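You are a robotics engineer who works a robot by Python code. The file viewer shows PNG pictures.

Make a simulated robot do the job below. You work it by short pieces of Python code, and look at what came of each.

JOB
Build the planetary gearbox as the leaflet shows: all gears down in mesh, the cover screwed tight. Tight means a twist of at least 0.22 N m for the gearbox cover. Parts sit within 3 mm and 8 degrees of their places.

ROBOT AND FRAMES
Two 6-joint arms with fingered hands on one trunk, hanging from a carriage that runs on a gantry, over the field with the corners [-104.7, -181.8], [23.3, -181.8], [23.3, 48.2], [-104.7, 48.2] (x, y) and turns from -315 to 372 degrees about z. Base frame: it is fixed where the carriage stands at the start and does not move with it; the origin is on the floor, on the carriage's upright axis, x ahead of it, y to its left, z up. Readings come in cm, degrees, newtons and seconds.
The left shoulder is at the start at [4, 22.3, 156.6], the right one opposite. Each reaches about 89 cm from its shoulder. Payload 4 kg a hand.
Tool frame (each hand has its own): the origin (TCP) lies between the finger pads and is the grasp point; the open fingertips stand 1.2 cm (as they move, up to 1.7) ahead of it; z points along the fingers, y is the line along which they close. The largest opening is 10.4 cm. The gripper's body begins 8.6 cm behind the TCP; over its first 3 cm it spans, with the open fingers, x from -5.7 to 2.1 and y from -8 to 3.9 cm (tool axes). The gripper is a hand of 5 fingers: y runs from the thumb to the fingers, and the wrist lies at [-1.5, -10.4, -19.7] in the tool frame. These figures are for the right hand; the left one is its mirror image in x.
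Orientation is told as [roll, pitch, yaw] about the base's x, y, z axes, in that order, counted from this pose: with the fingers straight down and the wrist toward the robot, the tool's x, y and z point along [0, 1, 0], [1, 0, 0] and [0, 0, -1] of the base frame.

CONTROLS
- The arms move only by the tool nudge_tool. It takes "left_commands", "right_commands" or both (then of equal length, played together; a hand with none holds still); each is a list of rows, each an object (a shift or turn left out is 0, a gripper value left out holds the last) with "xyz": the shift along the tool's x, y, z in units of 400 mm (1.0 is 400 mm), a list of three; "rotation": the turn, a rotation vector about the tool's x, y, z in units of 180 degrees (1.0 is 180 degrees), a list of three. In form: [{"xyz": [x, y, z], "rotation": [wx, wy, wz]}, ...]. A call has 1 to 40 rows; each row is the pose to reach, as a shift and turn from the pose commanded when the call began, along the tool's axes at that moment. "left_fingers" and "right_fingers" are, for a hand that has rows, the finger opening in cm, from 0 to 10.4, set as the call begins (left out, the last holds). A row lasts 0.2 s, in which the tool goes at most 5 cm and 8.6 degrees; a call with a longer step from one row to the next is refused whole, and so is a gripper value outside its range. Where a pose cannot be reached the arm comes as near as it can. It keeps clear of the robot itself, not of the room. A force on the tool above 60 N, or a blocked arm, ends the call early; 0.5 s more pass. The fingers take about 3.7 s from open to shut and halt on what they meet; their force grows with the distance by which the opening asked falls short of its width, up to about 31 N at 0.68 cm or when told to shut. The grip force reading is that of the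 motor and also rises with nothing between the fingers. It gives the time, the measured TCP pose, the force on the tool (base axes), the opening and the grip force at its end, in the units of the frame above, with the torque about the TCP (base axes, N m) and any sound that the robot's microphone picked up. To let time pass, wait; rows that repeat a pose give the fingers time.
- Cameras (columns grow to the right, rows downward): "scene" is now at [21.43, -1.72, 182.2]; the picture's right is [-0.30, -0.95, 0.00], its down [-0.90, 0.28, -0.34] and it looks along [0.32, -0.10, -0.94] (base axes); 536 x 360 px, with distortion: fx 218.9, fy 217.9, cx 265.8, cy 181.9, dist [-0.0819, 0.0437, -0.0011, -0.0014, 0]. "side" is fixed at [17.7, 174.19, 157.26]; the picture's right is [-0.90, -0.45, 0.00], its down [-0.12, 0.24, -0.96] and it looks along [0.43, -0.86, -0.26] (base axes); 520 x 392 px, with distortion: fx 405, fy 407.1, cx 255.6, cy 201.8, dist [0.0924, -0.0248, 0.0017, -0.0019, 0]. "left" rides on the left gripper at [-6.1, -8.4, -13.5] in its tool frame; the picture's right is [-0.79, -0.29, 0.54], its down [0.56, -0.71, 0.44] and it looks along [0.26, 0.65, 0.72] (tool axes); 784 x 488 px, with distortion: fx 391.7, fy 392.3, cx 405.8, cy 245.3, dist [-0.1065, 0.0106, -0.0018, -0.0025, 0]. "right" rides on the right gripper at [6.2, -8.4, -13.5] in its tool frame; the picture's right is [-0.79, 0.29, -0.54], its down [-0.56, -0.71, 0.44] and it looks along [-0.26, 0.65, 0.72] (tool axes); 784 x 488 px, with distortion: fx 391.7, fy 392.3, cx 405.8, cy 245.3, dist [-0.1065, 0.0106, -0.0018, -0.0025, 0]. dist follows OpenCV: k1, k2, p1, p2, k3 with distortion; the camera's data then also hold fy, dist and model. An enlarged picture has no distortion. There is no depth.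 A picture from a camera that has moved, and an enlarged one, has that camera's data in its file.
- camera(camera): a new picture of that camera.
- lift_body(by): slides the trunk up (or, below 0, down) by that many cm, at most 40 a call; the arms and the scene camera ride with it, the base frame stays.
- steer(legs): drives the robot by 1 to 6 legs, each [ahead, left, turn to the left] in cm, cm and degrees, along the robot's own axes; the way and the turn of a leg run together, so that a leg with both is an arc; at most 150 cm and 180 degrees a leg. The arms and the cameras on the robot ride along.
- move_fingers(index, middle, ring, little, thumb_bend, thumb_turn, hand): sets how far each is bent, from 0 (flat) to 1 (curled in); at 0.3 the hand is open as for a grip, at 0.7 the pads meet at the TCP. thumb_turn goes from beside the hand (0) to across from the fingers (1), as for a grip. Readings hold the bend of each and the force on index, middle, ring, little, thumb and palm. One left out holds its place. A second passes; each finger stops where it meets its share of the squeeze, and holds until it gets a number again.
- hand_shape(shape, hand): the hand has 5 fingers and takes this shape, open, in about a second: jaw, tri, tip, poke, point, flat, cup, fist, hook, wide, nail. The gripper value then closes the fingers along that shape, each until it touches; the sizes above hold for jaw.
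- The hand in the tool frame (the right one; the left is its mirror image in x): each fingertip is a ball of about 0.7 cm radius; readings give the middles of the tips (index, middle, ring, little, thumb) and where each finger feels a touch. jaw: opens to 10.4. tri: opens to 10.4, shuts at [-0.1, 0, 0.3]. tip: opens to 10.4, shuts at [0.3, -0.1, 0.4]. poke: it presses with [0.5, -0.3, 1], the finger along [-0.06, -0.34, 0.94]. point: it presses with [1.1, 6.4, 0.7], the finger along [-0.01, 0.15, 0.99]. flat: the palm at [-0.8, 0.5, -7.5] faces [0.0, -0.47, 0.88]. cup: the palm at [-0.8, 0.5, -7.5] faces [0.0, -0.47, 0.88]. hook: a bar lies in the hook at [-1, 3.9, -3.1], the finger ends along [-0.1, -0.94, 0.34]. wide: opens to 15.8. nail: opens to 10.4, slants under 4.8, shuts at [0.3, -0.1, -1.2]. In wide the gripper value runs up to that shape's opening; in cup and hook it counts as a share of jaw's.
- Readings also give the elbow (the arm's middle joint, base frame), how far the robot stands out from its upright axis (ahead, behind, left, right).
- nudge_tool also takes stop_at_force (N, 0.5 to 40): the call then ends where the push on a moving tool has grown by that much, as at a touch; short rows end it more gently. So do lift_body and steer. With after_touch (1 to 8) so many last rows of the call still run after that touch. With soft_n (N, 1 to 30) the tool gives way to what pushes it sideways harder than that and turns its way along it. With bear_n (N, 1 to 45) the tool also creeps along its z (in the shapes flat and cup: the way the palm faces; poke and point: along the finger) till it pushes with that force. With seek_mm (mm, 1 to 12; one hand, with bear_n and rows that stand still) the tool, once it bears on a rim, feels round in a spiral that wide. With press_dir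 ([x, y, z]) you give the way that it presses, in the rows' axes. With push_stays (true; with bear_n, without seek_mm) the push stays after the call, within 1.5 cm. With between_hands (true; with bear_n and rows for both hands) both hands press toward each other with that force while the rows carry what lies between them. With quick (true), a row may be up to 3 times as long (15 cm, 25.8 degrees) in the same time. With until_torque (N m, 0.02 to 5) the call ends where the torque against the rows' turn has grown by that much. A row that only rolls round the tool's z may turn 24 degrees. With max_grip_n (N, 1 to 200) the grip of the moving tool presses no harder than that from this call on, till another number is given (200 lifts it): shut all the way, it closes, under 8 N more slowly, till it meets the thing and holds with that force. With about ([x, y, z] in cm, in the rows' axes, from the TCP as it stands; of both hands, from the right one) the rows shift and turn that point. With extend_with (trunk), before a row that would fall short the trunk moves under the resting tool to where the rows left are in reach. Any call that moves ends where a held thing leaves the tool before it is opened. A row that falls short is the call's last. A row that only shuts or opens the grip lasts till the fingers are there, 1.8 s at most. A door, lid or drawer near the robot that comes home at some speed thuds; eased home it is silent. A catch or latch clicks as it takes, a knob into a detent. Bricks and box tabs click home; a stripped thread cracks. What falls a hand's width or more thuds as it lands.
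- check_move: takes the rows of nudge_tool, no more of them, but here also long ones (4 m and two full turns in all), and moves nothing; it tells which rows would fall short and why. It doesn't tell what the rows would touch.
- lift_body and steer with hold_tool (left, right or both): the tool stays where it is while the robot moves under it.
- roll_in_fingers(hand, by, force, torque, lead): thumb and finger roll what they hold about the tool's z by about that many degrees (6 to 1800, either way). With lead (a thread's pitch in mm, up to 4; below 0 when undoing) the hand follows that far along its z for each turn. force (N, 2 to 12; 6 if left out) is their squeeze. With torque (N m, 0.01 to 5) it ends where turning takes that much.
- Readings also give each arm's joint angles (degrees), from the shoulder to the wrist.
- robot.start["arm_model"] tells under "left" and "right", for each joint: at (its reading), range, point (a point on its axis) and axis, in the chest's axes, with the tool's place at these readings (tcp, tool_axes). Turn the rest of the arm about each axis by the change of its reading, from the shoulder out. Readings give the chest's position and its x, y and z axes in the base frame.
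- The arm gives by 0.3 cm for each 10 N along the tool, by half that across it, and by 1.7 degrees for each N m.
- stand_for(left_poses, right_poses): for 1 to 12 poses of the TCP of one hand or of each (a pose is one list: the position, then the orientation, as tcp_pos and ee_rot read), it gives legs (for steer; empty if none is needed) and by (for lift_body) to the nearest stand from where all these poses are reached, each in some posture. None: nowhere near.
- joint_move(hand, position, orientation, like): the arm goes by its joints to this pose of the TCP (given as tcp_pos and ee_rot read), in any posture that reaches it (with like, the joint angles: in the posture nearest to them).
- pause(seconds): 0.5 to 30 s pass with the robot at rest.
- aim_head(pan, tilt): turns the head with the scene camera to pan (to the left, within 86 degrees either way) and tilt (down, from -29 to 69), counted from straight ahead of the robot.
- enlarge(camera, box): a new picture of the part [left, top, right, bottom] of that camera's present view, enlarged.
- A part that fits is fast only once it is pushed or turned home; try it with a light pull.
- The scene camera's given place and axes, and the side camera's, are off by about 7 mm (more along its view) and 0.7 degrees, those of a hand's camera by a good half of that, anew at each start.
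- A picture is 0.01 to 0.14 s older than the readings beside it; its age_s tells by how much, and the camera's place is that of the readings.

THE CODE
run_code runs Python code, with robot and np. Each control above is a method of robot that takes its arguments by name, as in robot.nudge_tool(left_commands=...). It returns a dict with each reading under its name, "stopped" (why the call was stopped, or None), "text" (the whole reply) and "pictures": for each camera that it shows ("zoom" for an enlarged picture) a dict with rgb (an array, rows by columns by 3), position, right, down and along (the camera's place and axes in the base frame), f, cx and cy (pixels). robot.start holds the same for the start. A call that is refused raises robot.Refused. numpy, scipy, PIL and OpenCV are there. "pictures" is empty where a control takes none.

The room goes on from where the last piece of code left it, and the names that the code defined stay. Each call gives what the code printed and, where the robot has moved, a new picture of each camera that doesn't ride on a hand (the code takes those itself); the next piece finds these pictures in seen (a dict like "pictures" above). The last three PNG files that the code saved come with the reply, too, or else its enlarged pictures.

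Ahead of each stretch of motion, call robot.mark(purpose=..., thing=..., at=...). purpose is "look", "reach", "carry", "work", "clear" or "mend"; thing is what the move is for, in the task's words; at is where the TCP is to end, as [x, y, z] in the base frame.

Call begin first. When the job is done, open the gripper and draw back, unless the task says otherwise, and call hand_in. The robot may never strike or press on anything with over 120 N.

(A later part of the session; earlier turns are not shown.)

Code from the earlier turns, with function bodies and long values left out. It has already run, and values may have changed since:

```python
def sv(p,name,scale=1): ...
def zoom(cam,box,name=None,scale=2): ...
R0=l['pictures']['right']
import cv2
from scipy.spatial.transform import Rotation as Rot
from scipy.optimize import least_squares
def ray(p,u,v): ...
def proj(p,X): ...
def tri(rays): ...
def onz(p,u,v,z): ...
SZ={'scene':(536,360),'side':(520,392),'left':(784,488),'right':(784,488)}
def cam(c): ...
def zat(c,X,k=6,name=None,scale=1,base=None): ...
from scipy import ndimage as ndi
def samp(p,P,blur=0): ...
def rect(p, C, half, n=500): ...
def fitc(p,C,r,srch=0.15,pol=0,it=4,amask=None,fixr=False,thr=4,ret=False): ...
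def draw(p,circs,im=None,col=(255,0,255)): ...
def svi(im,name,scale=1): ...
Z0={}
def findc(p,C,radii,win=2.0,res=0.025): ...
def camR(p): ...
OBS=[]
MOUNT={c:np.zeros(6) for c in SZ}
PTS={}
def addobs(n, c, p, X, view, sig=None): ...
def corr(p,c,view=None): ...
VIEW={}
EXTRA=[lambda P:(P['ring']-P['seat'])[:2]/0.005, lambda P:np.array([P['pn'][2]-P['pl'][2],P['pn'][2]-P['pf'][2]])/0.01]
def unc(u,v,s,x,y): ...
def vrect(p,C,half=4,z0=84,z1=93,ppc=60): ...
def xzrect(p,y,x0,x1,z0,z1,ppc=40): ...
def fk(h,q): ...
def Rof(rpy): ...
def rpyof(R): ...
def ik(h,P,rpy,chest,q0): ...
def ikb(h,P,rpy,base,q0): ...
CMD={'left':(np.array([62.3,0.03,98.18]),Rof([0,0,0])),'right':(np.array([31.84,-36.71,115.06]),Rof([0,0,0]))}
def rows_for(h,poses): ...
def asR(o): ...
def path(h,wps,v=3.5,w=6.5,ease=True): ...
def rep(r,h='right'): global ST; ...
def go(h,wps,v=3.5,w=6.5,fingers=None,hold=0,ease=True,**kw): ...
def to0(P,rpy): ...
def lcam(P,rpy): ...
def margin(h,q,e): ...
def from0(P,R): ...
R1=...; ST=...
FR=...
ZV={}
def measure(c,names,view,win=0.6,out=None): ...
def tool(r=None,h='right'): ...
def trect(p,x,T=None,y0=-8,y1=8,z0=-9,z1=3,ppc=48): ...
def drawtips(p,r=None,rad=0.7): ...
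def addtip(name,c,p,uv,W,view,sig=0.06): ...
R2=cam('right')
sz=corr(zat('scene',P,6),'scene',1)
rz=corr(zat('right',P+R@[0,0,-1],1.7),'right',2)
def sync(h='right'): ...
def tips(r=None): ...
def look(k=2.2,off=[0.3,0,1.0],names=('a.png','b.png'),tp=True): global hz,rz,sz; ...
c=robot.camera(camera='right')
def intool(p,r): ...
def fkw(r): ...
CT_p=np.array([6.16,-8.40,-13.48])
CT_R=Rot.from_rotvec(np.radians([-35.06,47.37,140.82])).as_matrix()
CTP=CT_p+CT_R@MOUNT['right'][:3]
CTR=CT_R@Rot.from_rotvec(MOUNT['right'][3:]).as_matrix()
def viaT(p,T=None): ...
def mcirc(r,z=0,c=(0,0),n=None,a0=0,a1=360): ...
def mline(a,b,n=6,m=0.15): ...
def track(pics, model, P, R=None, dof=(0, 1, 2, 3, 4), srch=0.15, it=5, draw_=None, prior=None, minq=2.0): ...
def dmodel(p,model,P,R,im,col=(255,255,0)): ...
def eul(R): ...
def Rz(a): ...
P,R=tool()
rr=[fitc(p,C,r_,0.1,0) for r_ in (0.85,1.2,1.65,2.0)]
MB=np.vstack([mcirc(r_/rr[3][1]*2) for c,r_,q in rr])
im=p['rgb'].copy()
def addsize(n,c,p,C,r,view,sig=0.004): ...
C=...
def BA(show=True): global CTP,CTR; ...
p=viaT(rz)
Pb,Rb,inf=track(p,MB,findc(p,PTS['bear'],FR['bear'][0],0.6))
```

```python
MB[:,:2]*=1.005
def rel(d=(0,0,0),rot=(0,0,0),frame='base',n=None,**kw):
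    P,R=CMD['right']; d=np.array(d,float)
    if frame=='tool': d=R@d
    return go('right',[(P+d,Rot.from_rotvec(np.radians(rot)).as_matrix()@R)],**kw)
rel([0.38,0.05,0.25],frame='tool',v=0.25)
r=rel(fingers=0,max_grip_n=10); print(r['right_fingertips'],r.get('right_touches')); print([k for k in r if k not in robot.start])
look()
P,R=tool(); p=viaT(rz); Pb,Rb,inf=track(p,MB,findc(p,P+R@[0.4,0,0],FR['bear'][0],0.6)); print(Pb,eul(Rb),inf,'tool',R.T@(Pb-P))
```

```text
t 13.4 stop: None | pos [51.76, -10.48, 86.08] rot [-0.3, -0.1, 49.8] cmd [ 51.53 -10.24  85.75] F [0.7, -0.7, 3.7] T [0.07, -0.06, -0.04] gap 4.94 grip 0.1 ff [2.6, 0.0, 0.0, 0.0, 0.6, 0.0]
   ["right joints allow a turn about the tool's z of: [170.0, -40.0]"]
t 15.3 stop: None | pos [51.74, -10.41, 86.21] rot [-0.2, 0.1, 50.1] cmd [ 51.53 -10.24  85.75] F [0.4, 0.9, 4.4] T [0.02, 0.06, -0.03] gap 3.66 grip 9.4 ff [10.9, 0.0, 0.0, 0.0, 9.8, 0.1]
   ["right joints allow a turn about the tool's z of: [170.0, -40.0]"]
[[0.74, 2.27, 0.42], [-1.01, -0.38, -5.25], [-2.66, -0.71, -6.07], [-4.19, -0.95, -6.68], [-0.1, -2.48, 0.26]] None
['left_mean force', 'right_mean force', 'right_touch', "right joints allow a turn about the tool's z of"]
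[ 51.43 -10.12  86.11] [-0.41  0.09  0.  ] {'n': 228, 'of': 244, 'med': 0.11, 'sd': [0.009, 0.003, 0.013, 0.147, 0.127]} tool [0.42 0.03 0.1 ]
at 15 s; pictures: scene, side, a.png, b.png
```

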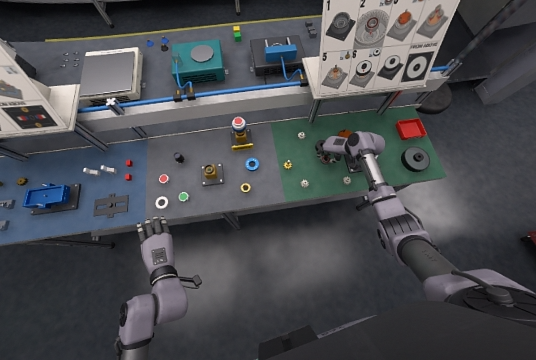

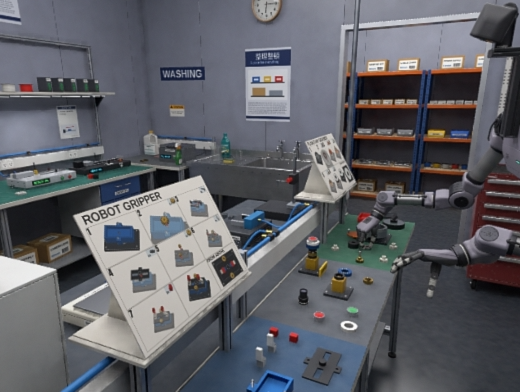

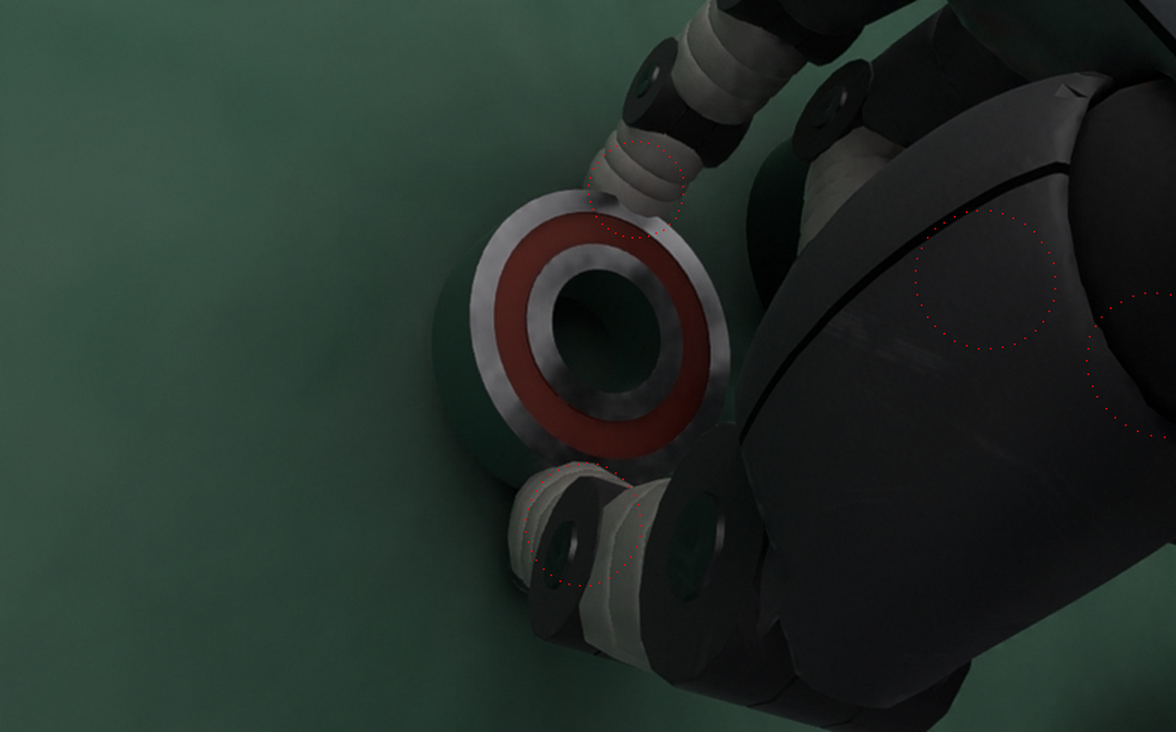

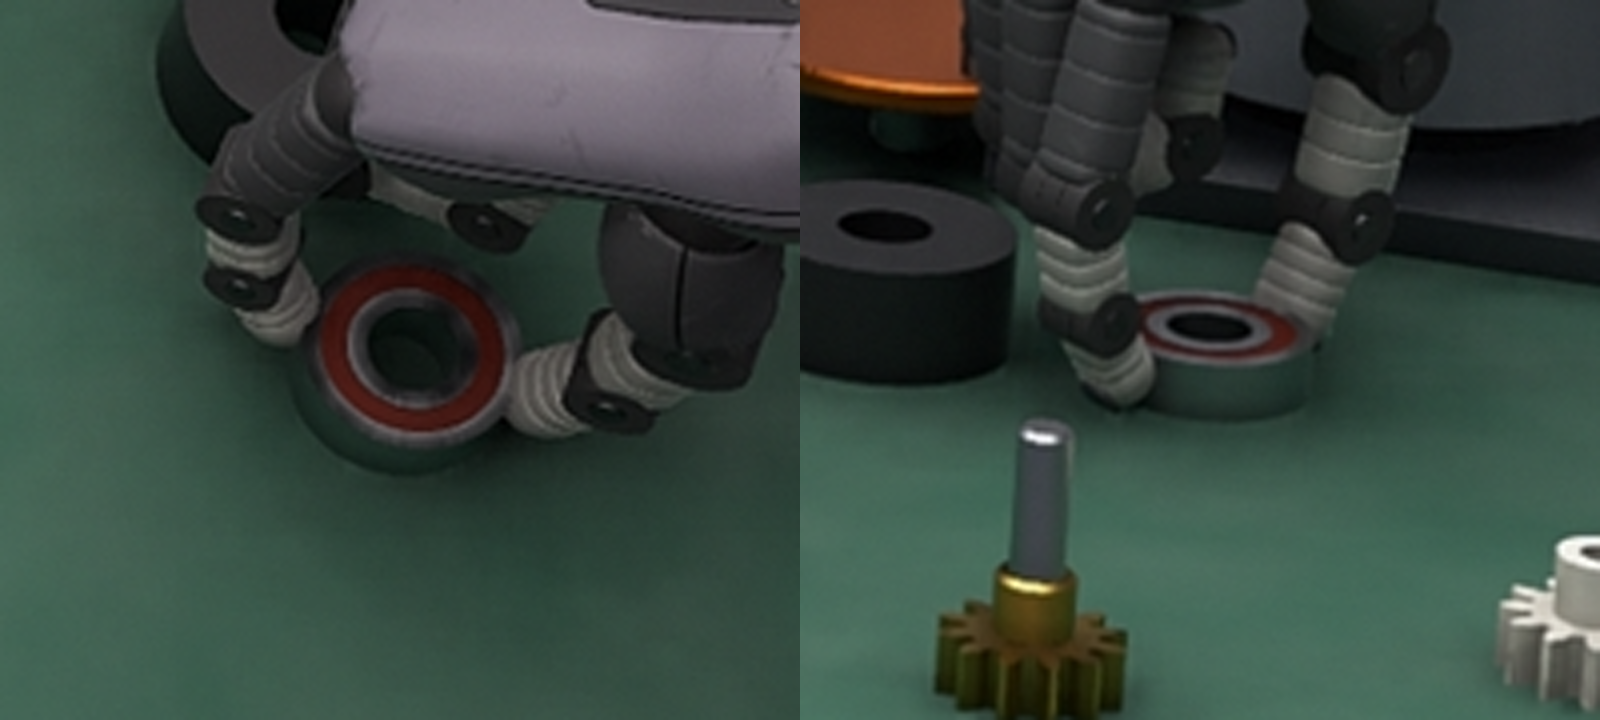

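```python
print(ST['right_touch'],ST['right_mean force'])
CMD['right']=(np.array([51.66,-10.46,86.02]),Rof([-0.15,0.05,50]))
T=PTS['seat']*[1,1,0]+[0,0,93.2]-Rof([0,0,50])@[0.42,0.03,0]
robot.mark(purpose='carry',thing='bearing',at=[T[0],T[1],90.0])
P=CMD['right'][0]
go('right',[(P+[0,-0.3,4],[0,0,50]),(P*[1,1,0]+[0,-5,94.3],None),(T+[0,2.5,1.2],None),(T,None)],v=2.5)
print(ST['right_fingertips'])
look(1.7,[0.3,0,2.5],tp=False)
P,R=tool(); p=viaT(rz); Pb,Rb,inf=track(p,MB,findc(p,P+R@[0.42,0,0.1],FR['bear'][0],0.6)); print(Pb,eul(Rb),inf,'tool',R.T@(Pb-P))
svi(rect(p,PTS['ring'],5.8,1000),'c.png')
```

```text
[[0.86, 1.98, 0.59], None, None, None, [-0.08, -2.11, 0.44]] [0.07, -0.12, 4.01]
t 18.5 stop: None | pos [51.15, -26.22, 93.22] rot [-0.2, 0.2, 50.1] cmd [ 51.11 -26.12  93.2 ] F [-0.5, -1.4, -0.4] T [-0.02, -0.06, 0.01] gap 3.34 grip 9.9 ff [9.1, 0.1, 0.0, 0.0, 8.9, 0.1]
   ["right joints allow a turn about the tool's z of: [190.0, -20.0]"]
[[0.74, 2.27, 0.42], [-0.92, -0.23, -5.89], [-2.69, -0.37, -6.46], [-4.26, -0.76, -7.1], [0.01, -2.5, 0.2]]
[ 50.8  -25.92  93.07] [-0.69 -0.43 -0.  ] {'n': 223, 'of': 243, 'med': 0.16, 'sd': [0.013, 0.004, 0.02, 0.217, 0.192]} tool [0.46 0.   0.15]
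at 18 s; pictures: scene, side, a.png, b.png, c.png
```

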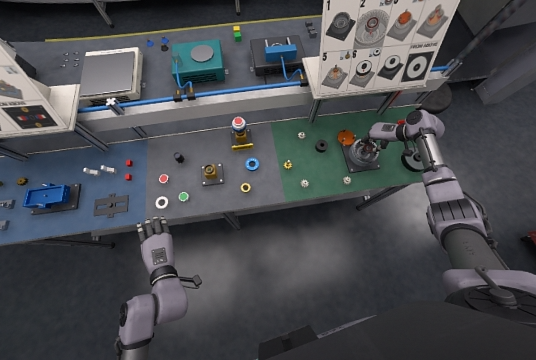

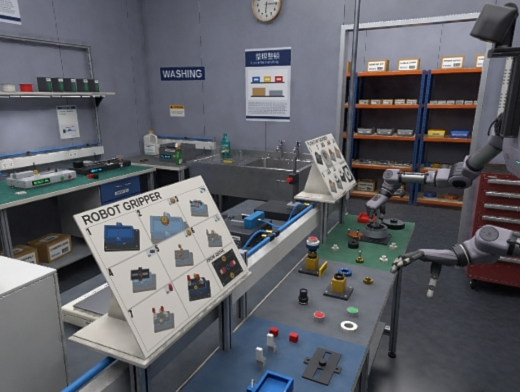

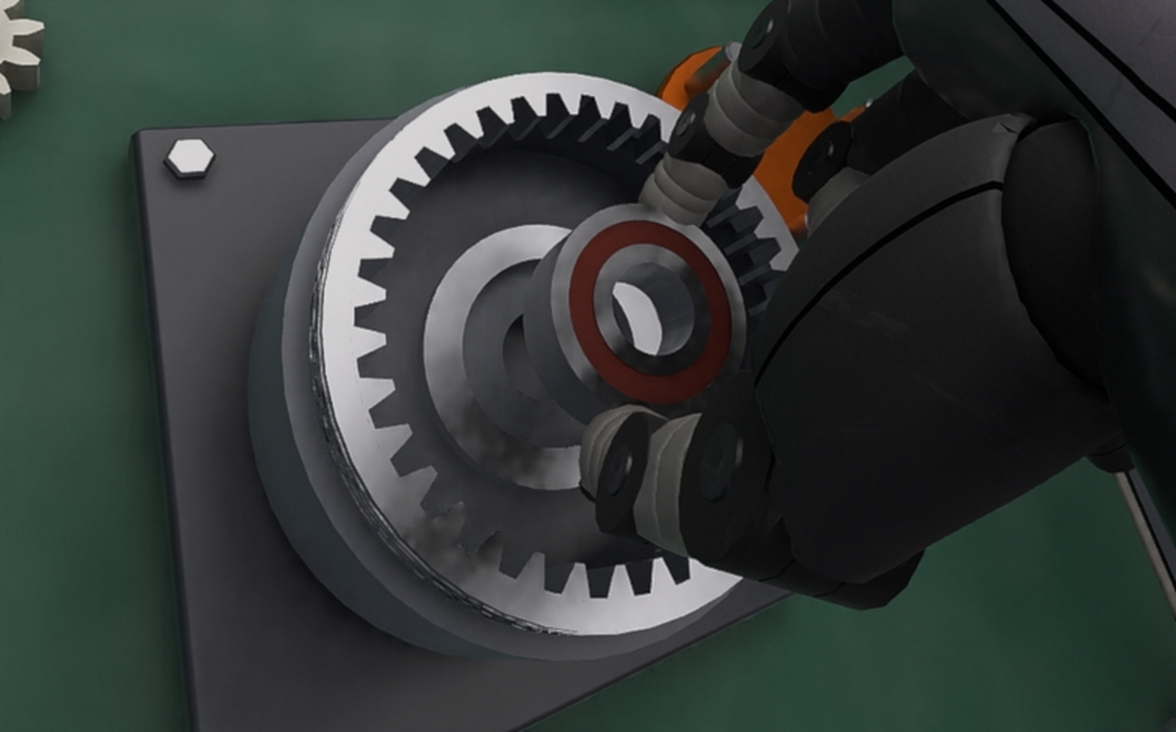

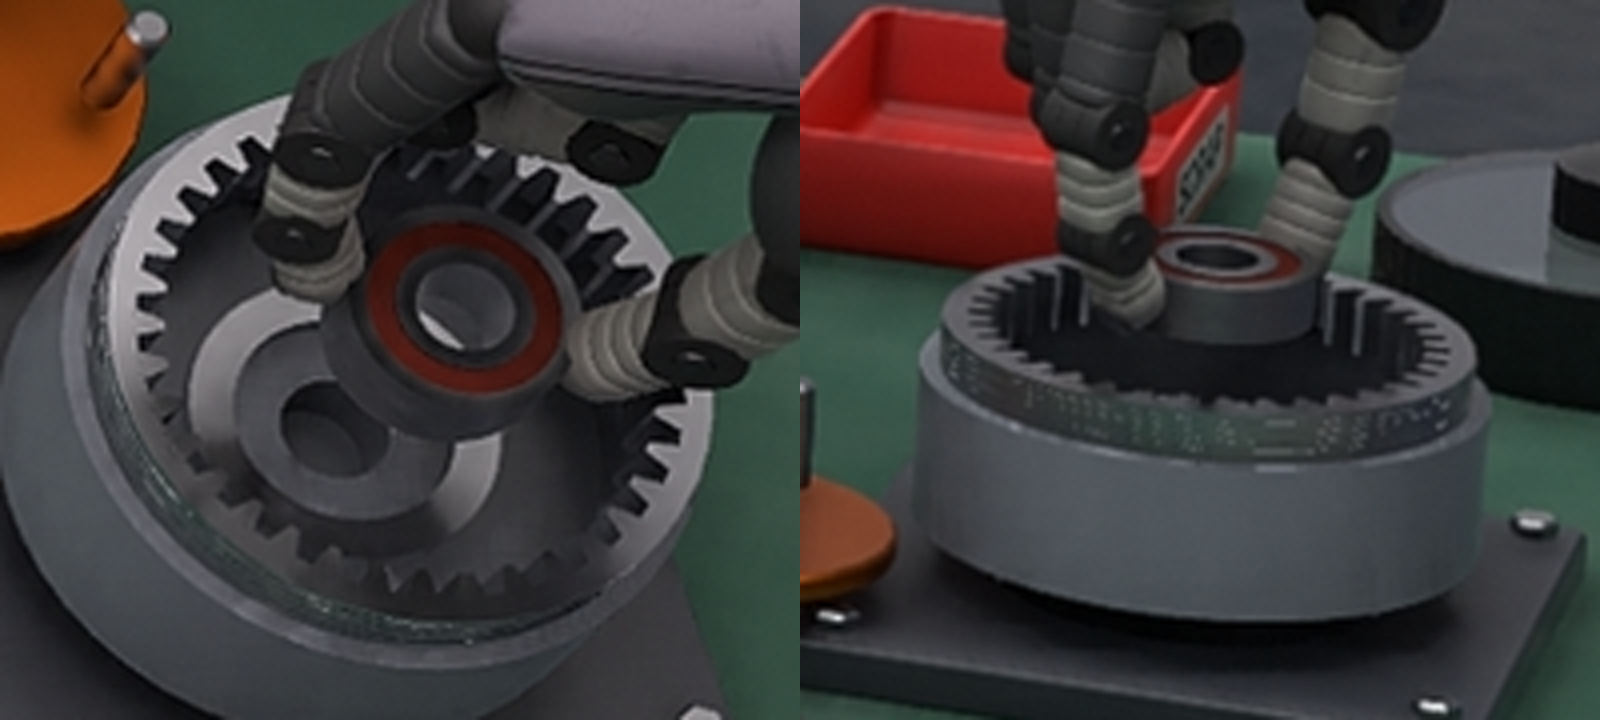

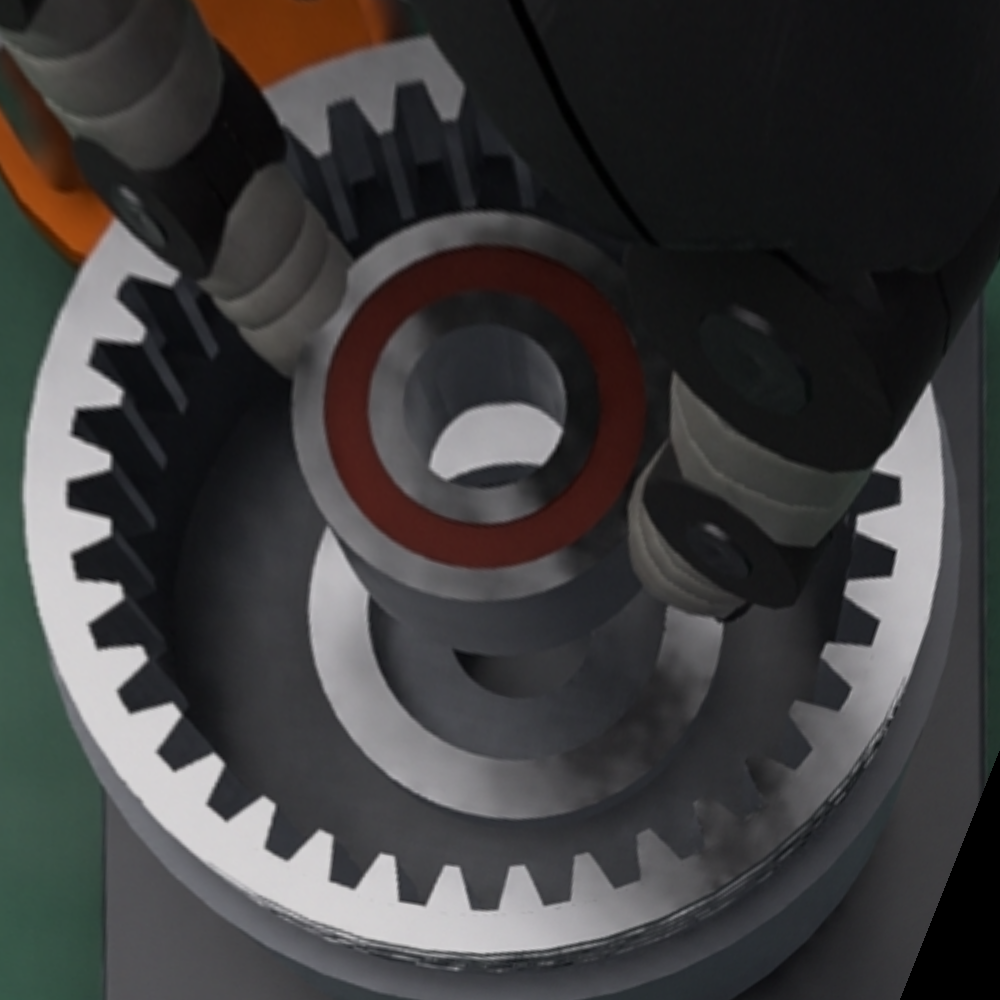

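```python
def ringmodel(rt=4.32,ht=0.085,rr=4.83,hg=0.16,ro=5.32,seat=True):
    L=[]
    for k in range(36):
        Rt=Rz(10*k+5); Rg=Rz(10*k); Rn=Rz(10*k+10)
        a=Rg@[rr,-hg,0]; b=Rg@[rr,hg,0]; c=Rt@[rt,-ht,0]; d=Rt@[rt,ht,0]; e=Rn@[rr,-hg,0]
        L+=[mline(a,b,2,0.35),mline(b,c,3,0.3),mline(d,e,3,0.3)]
    L.append(mcirc(ro,n=120))
    if seat: L+=[mcirc(2.812,-2.64,n=80),mcirc(2.012,-2.64,n=60)]
    return np.vstack(L)
MR=ringmodel(); MR0=ringmodel(seat=False)
HC=PTS['ring'].copy()
def reg(p,M=None,dof=(0,1,2,3,4,5),show=True,win=0.6):
    # returns the picture with its pose set so that the ring lies at HC, gap at 0 deg
    M=MR0 if M is None else M
    C=findc(p,HC,[5.32,4.83],win); P1,R1,inf=track(p,M,C,dof=(0,1,2) if 2 in dof else (0,1),srch=0.1,it=2); P1,R1,inf=track(p,M,P1,R1,dof=dof,srch=0.08,it=3)
    if show: print('  ring',P1-HC,eul(R1),inf)
    q=dict(p); q['position']=HC+R1.T@(p['position']-P1)
    for k in('right','down','along'): q[k]=R1.T@p[k]
    return q
def toolof(q):
    R=np.stack([q['right'],q['down'],q['along']],1)@CTR.T; return q['position']-R@CTP,R
for M in (MR0,MR): q=reg(p,M)
print('tool by vision',toolof(q)[0],rpyof(toolof(q)[1]))
s=reg(sz,MR,dof=(0,1,5))
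for pics,dof in (([q],(0,1,2,3,4)),([q,s],(0,1,2,3,4)),([q,s],(0,1,2))):
    Pb2,Rb,inf=track(pics,MB,findc(q,Pb,FR['bear'][0],0.4),dof=dof,srch=0.1); print(Pb2-HC,eul(Rb),inf)
im=q['rgb'].copy(); dmodel(q,MR,HC,np.eye(3),im); dmodel(q,MB,Pb2,Rb,im); svi(im,'a.png',1.8)
```

```text
ring [0.05 0.18 0.05] [-0.04  0.08  0.2 ] {'n': 275, 'of': 314, 'med': 0.26, 'sd': [0.004, 0.002, 0.008, 0.088, 0.087, 0.032]}
  ring [0.04 0.18 0.06] [-0.03  0.29  0.22] {'n': 366, 'of': 432, 'med': 0.24, 'sd': [0.003, 0.002, 0.007, 0.063, 0.055, 0.026]}
tool by vision [ 51.1  -26.4   93.16] [-0.4  -0.01 49.88]
  ring [ 0.05 -0.02  0.  ] [-0.    0.    0.13] {'n': 405, 'of': 528, 'med': 0.28, 'sd': [0.004, 0.004, 0.058]}
[-0.06 -0.27  1.58] [-0.67 -0.72 -0.  ] {'n': 222, 'of': 241, 'med': 0.15, 'sd': [0.013, 0.004, 0.02, 0.215, 0.194]}
[-0.05 -0.27  1.56] [-0.78 -0.9  -0.01] {'n': 440, 'of': 495, 'med': 0.15, 'sd': [0.004, 0.002, 0.006, 0.17, 0.117]}
[-0.05 -0.27  1.57] [-0.  0.  0.] {'n': 424, 'of': 495, 'med': 0.31, 'sd': [0.005, 0.002, 0.007]}
at 18 s; pictures: a.png
```

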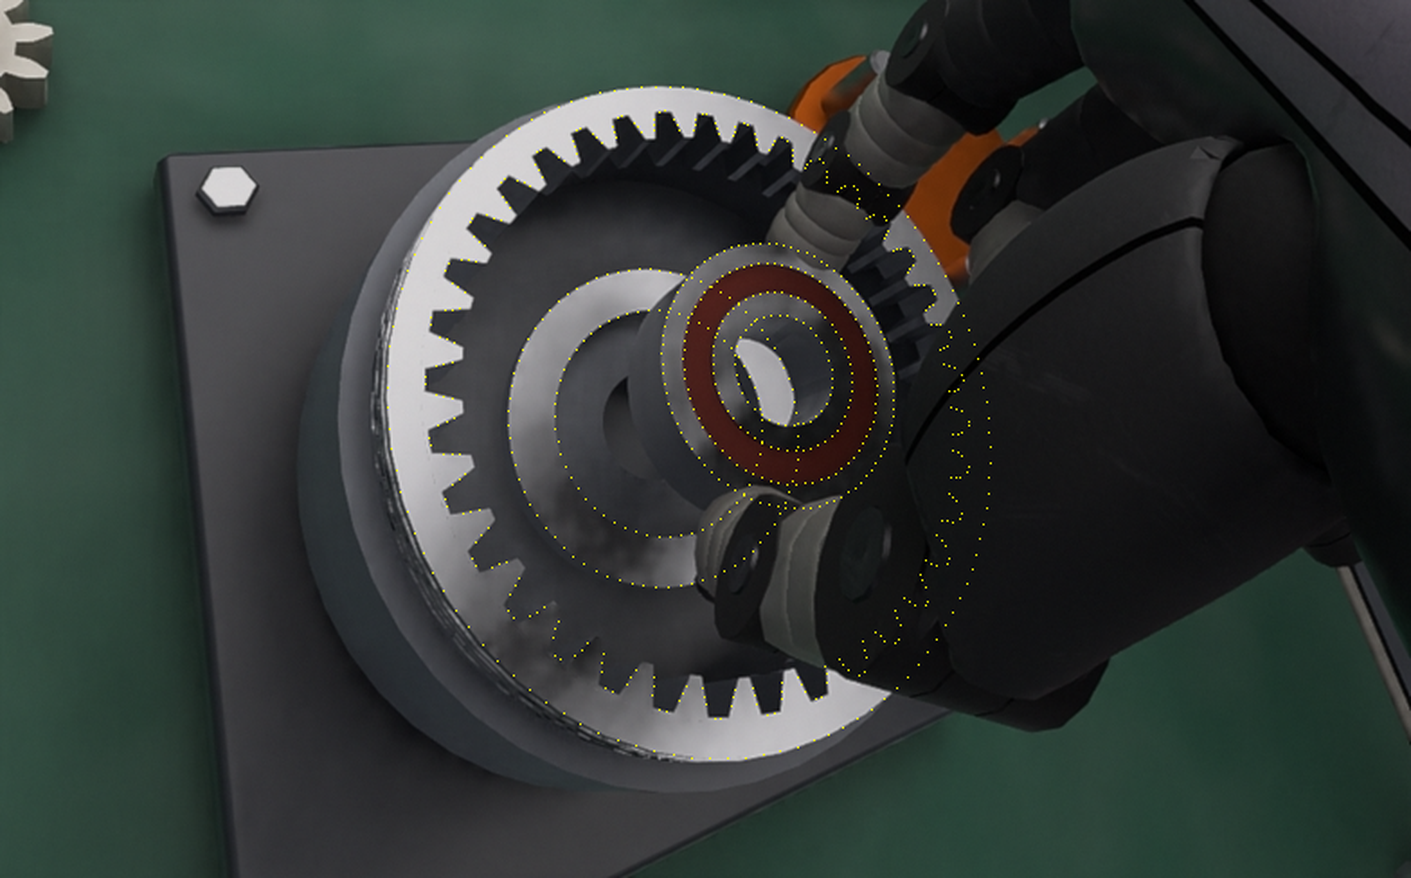

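```python
def movepart(Pp,d,rot=(0,0,0),via=None,**kw):
    # shift the held part (at Pp) by d and turn it about Pp
    P,R=CMD['right']; Rr=Rot.from_rotvec(np.radians(rot)).as_matrix(); o=tool()[0]-Pp
    P2=P+np.array(d)+Rr@o-o; w=[(P2,Rr@R)]
    if via is not None: w=[(np.r_[P2[:2],P[2]+(P2[2]-P[2])*via],Rr@R)]+w
    return go('right',w,**kw)
movepart(Pb2,[0.05,0.27,-2.66],[0.7,0.8,0],via=0.5,v=0.6)
def mbear(guess):
    global q,s
    look(1.7,[0.3,0,-0.3],tp=False)
    q=reg(viaT(rz),MR0); s=reg(sz,MR0,dof=(0,1,5))
    Pb,Rb,inf=track([q,s],MB,findc(q,guess,FR['bear'][0],0.5),srch=0.12); print('bearing',(Pb-HC).round(3),eul(Rb),inf); print('tool by vision',toolof(q)[0],rpyof(toolof(q)[1]))
    return Pb,Rb
Pb,Rb=mbear(HC+[0,0,-1.1])
```

```text
t 20.1 stop: None | pos [51.16, -25.82, 90.5] rot [1.1, 0.2, 50.0] cmd [ 51.16 -25.85  90.53] F [-0.6, 0.4, -1.1] T [-0.02, 0.0, 0.03] gap 3.34 grip 10.3 ff [9.0, 0.0, 0.0, 0.0, 9.1, 0.1]
   ["right joints allow a turn about the tool's z of: [170.0, -10.0]"]
  ring [-0.03  0.16  0.06] [0.06 0.17 0.04] {'n': 241, 'of': 296, 'med': 0.27, 'sd': [0.004, 0.002, 0.006, 0.069, 0.109, 0.032]}
  ring [ 0.07 -0.03  0.  ] [-0.    0.    0.15] {'n': 283, 'of': 381, 'med': 0.31, 'sd': [0.005, 0.006, 0.066]}
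bearing [ 0.04  0.16 -1.15] [ 0.04  0.35 -0.  ] {'n': 437, 'of': 496, 'med': 0.17, 'sd': [0.004, 0.002, 0.006, 0.173, 0.122]}
tool by vision [ 51.19 -25.98  90.44] [ 0.93  0.14 49.96]
at 20 s; pictures: scene, side, a.png, b.png
```

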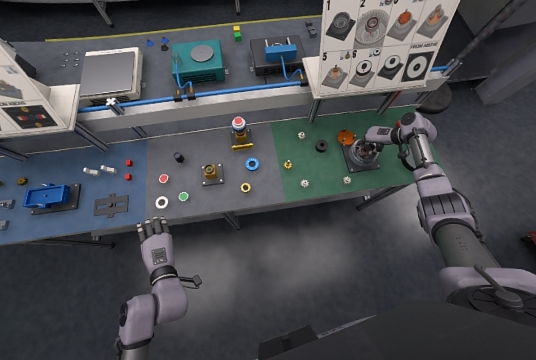

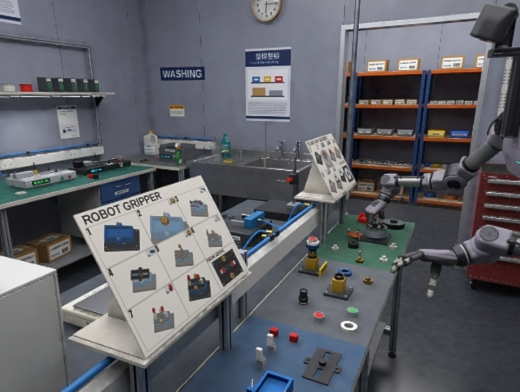

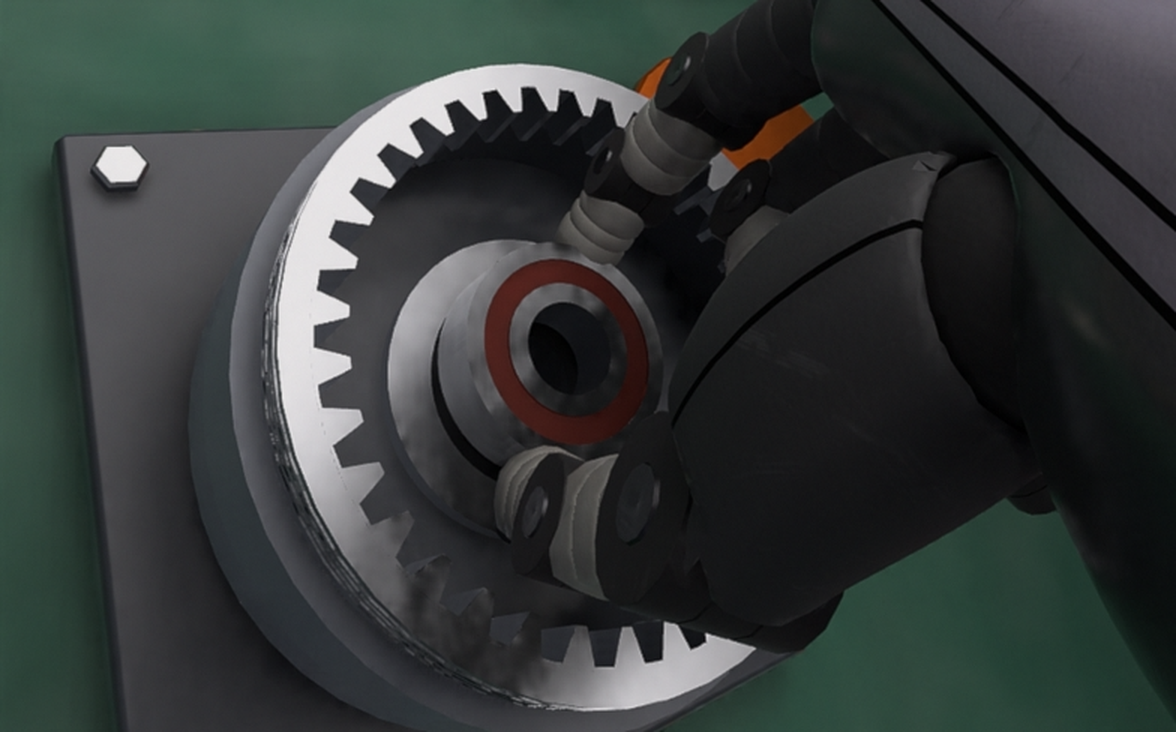

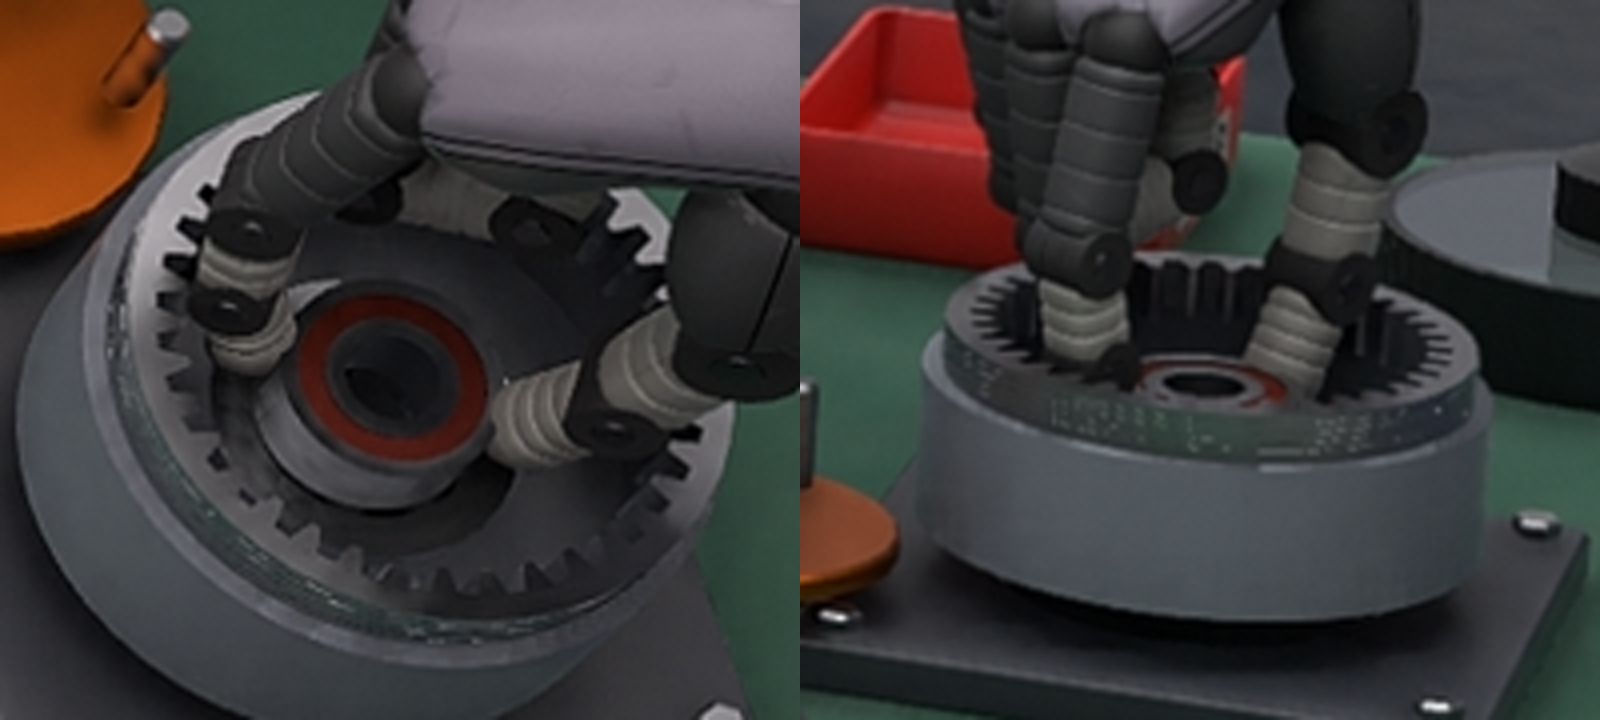

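```python
movepart(Pb,[-0.04,-0.15,-0.17],v=0.3)
Pb,Rb=mbear(HC+[0,0,-1.3])
```

```text
t 20.7 stop: None | pos [51.3, -26.17, 90.35] rot [1.1, 0.2, 50.0] cmd [ 51.12 -26.    90.36] F [-0.3, 1.1, 1.8] T [0.09, -0.09, -0.04] gap 3.38 grip 9.9 ff [8.5, 0.0, 0.1, 0.0, 8.3, 0.0]
   ["right joints allow a turn about the tool's z of: [170.0, -10.0]"]
  ring [-0.06  0.11 -0.24] [0.02 0.39 0.05] {'n': 248, 'of': 301, 'med': 0.27, 'sd': [0.004, 0.002, 0.006, 0.068, 0.09, 0.031]}
  ring [ 0.07 -0.01  0.  ] [-0.    0.    0.06] {'n': 301, 'of': 399, 'med': 0.28, 'sd': [0.005, 0.005, 0.064]}
bearing [-0.27 -0.11 -1.41] [0.23 2.75 0.01] {'n': 228, 'of': 480, 'med': 0.77, 'sd': [0.008, 0.004, 0.013, 0.338, 0.185]}
tool by vision [ 51.36 -26.28  90.59] [ 0.79 -0.04 49.95]
at 21 s; pictures: scene, side, a.png, b.png
```

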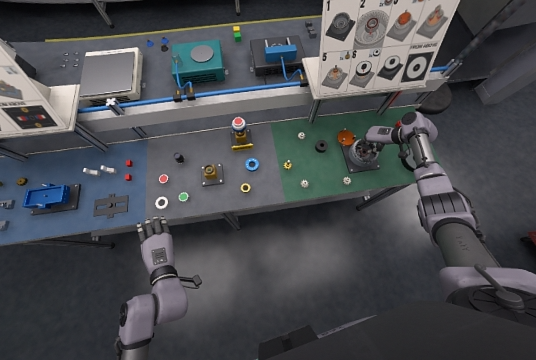

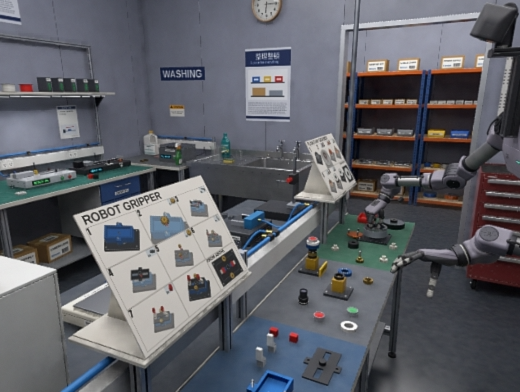

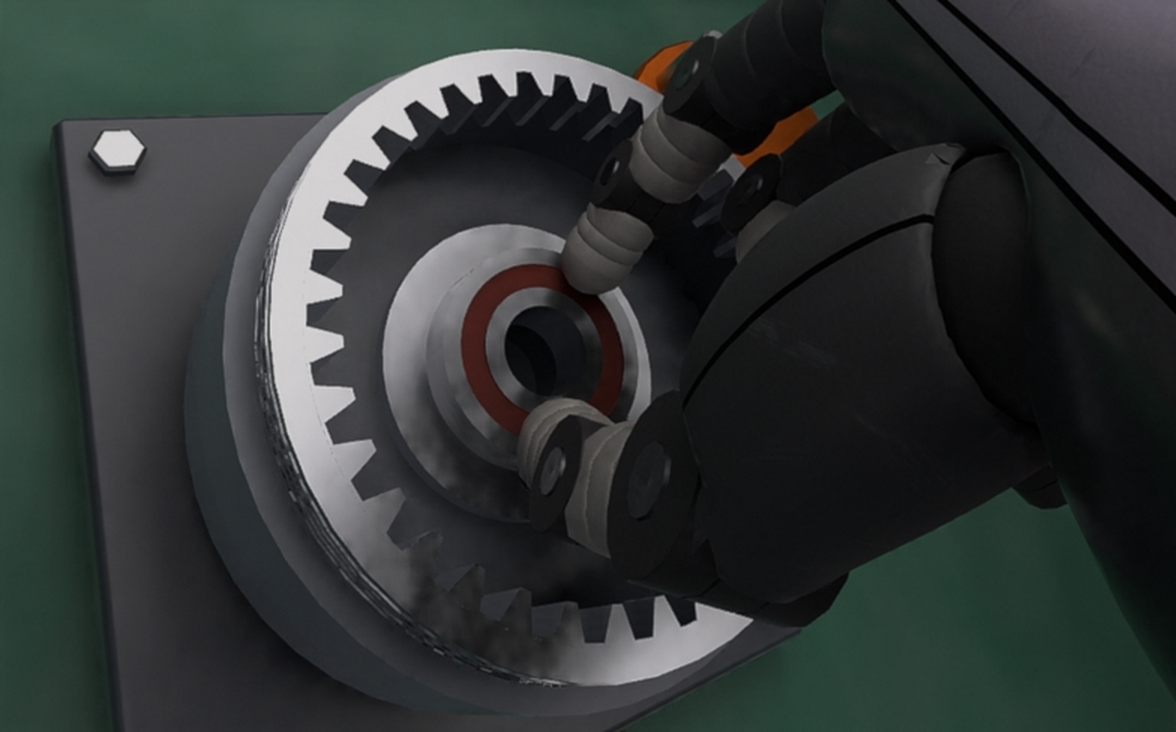

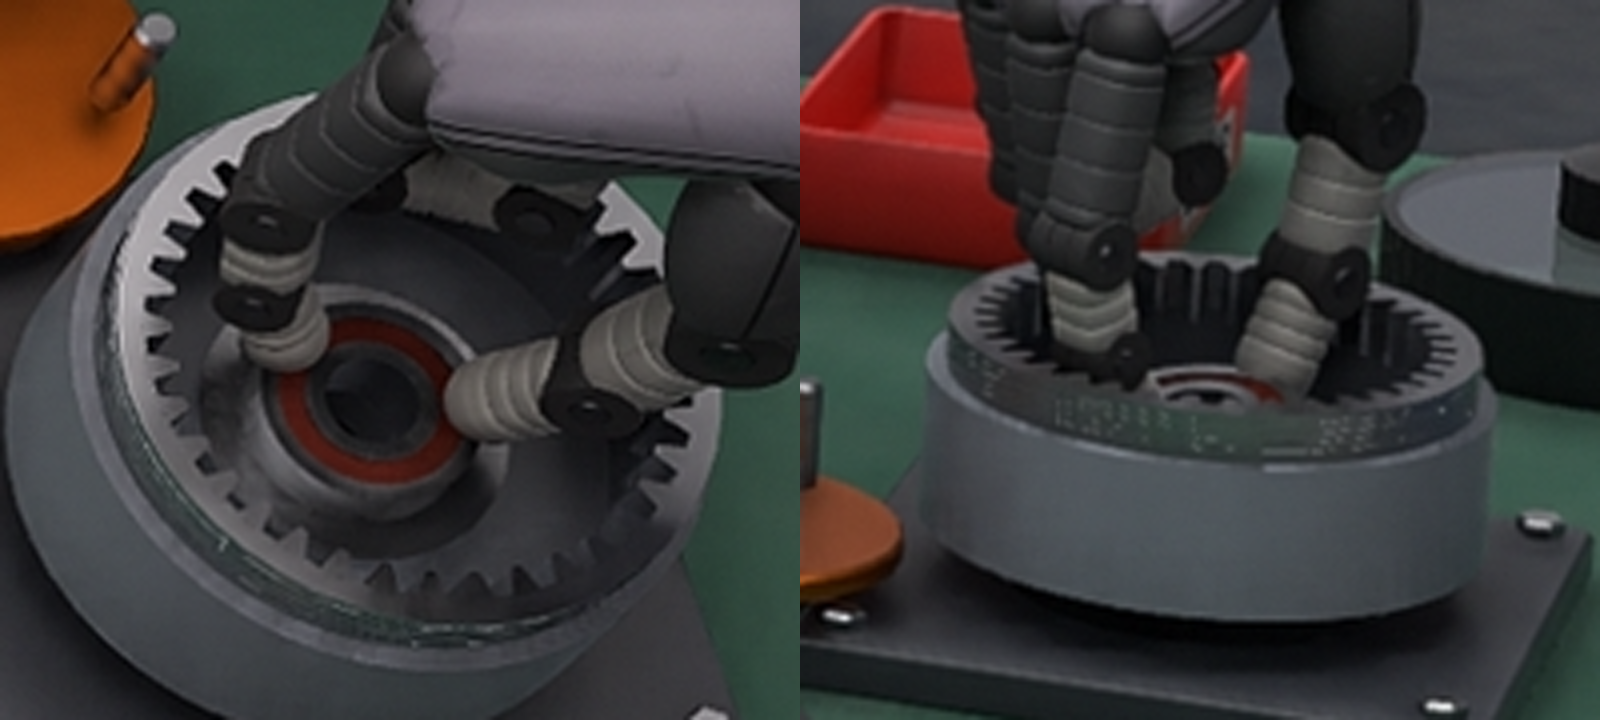

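```python
r=rep(robot.pause(seconds=0.5)); print(r['right_fingertips'],r.get('right_touch'),r.get('right_mean force'))
Pb,Rb=mbear(HC+[0,0,-1.8])
```

```text
t 21.4 stop: None | pos [51.47, -26.17, 90.79] rot [0.8, 0.1, 50.0] cmd [ 51.12 -26.    90.36] F [-0.1, -0.1, 5.3] T [0.02, 0.01, 0.01] gap 2.92 grip 9.8 ff [9.2, 0.0, 0.1, 0.0, 9.2, 0.1]
[[0.7, 1.83, 0.24], [-0.92, -0.23, -5.89], [-2.69, -0.37, -6.46], [-4.26, -0.76, -7.1], [-0.07, -1.84, 0.18]] [[0.76, 1.92, 1.0], None, None, None, [0.15, -1.89, 1.05]] [0.46, -0.2, 5.86]
  ring [0.13 0.1  0.2 ] [-0.01 -0.01  0.06] {'n': 248, 'of': 296, 'med': 0.27, 'sd': [0.004, 0.002, 0.006, 0.068, 0.085, 0.031]}
  ring [ 0.05 -0.02  0.  ] [-0.    0.    0.09] {'n': 300, 'of': 395, 'med': 0.27, 'sd': [0.005, 0.005, 0.068]}
bearing [-0.    0.   -1.86] [ 0.35  0.14 -0.  ] {'n': 396, 'of': 483, 'med': 0.2, 'sd': [0.005, 0.002, 0.008, 0.208, 0.136]}
tool by vision [ 51.34 -26.27  90.59] [ 0.81  0.1  49.94]
at 21 s; pictures: scene, side, a.png, b.png
```

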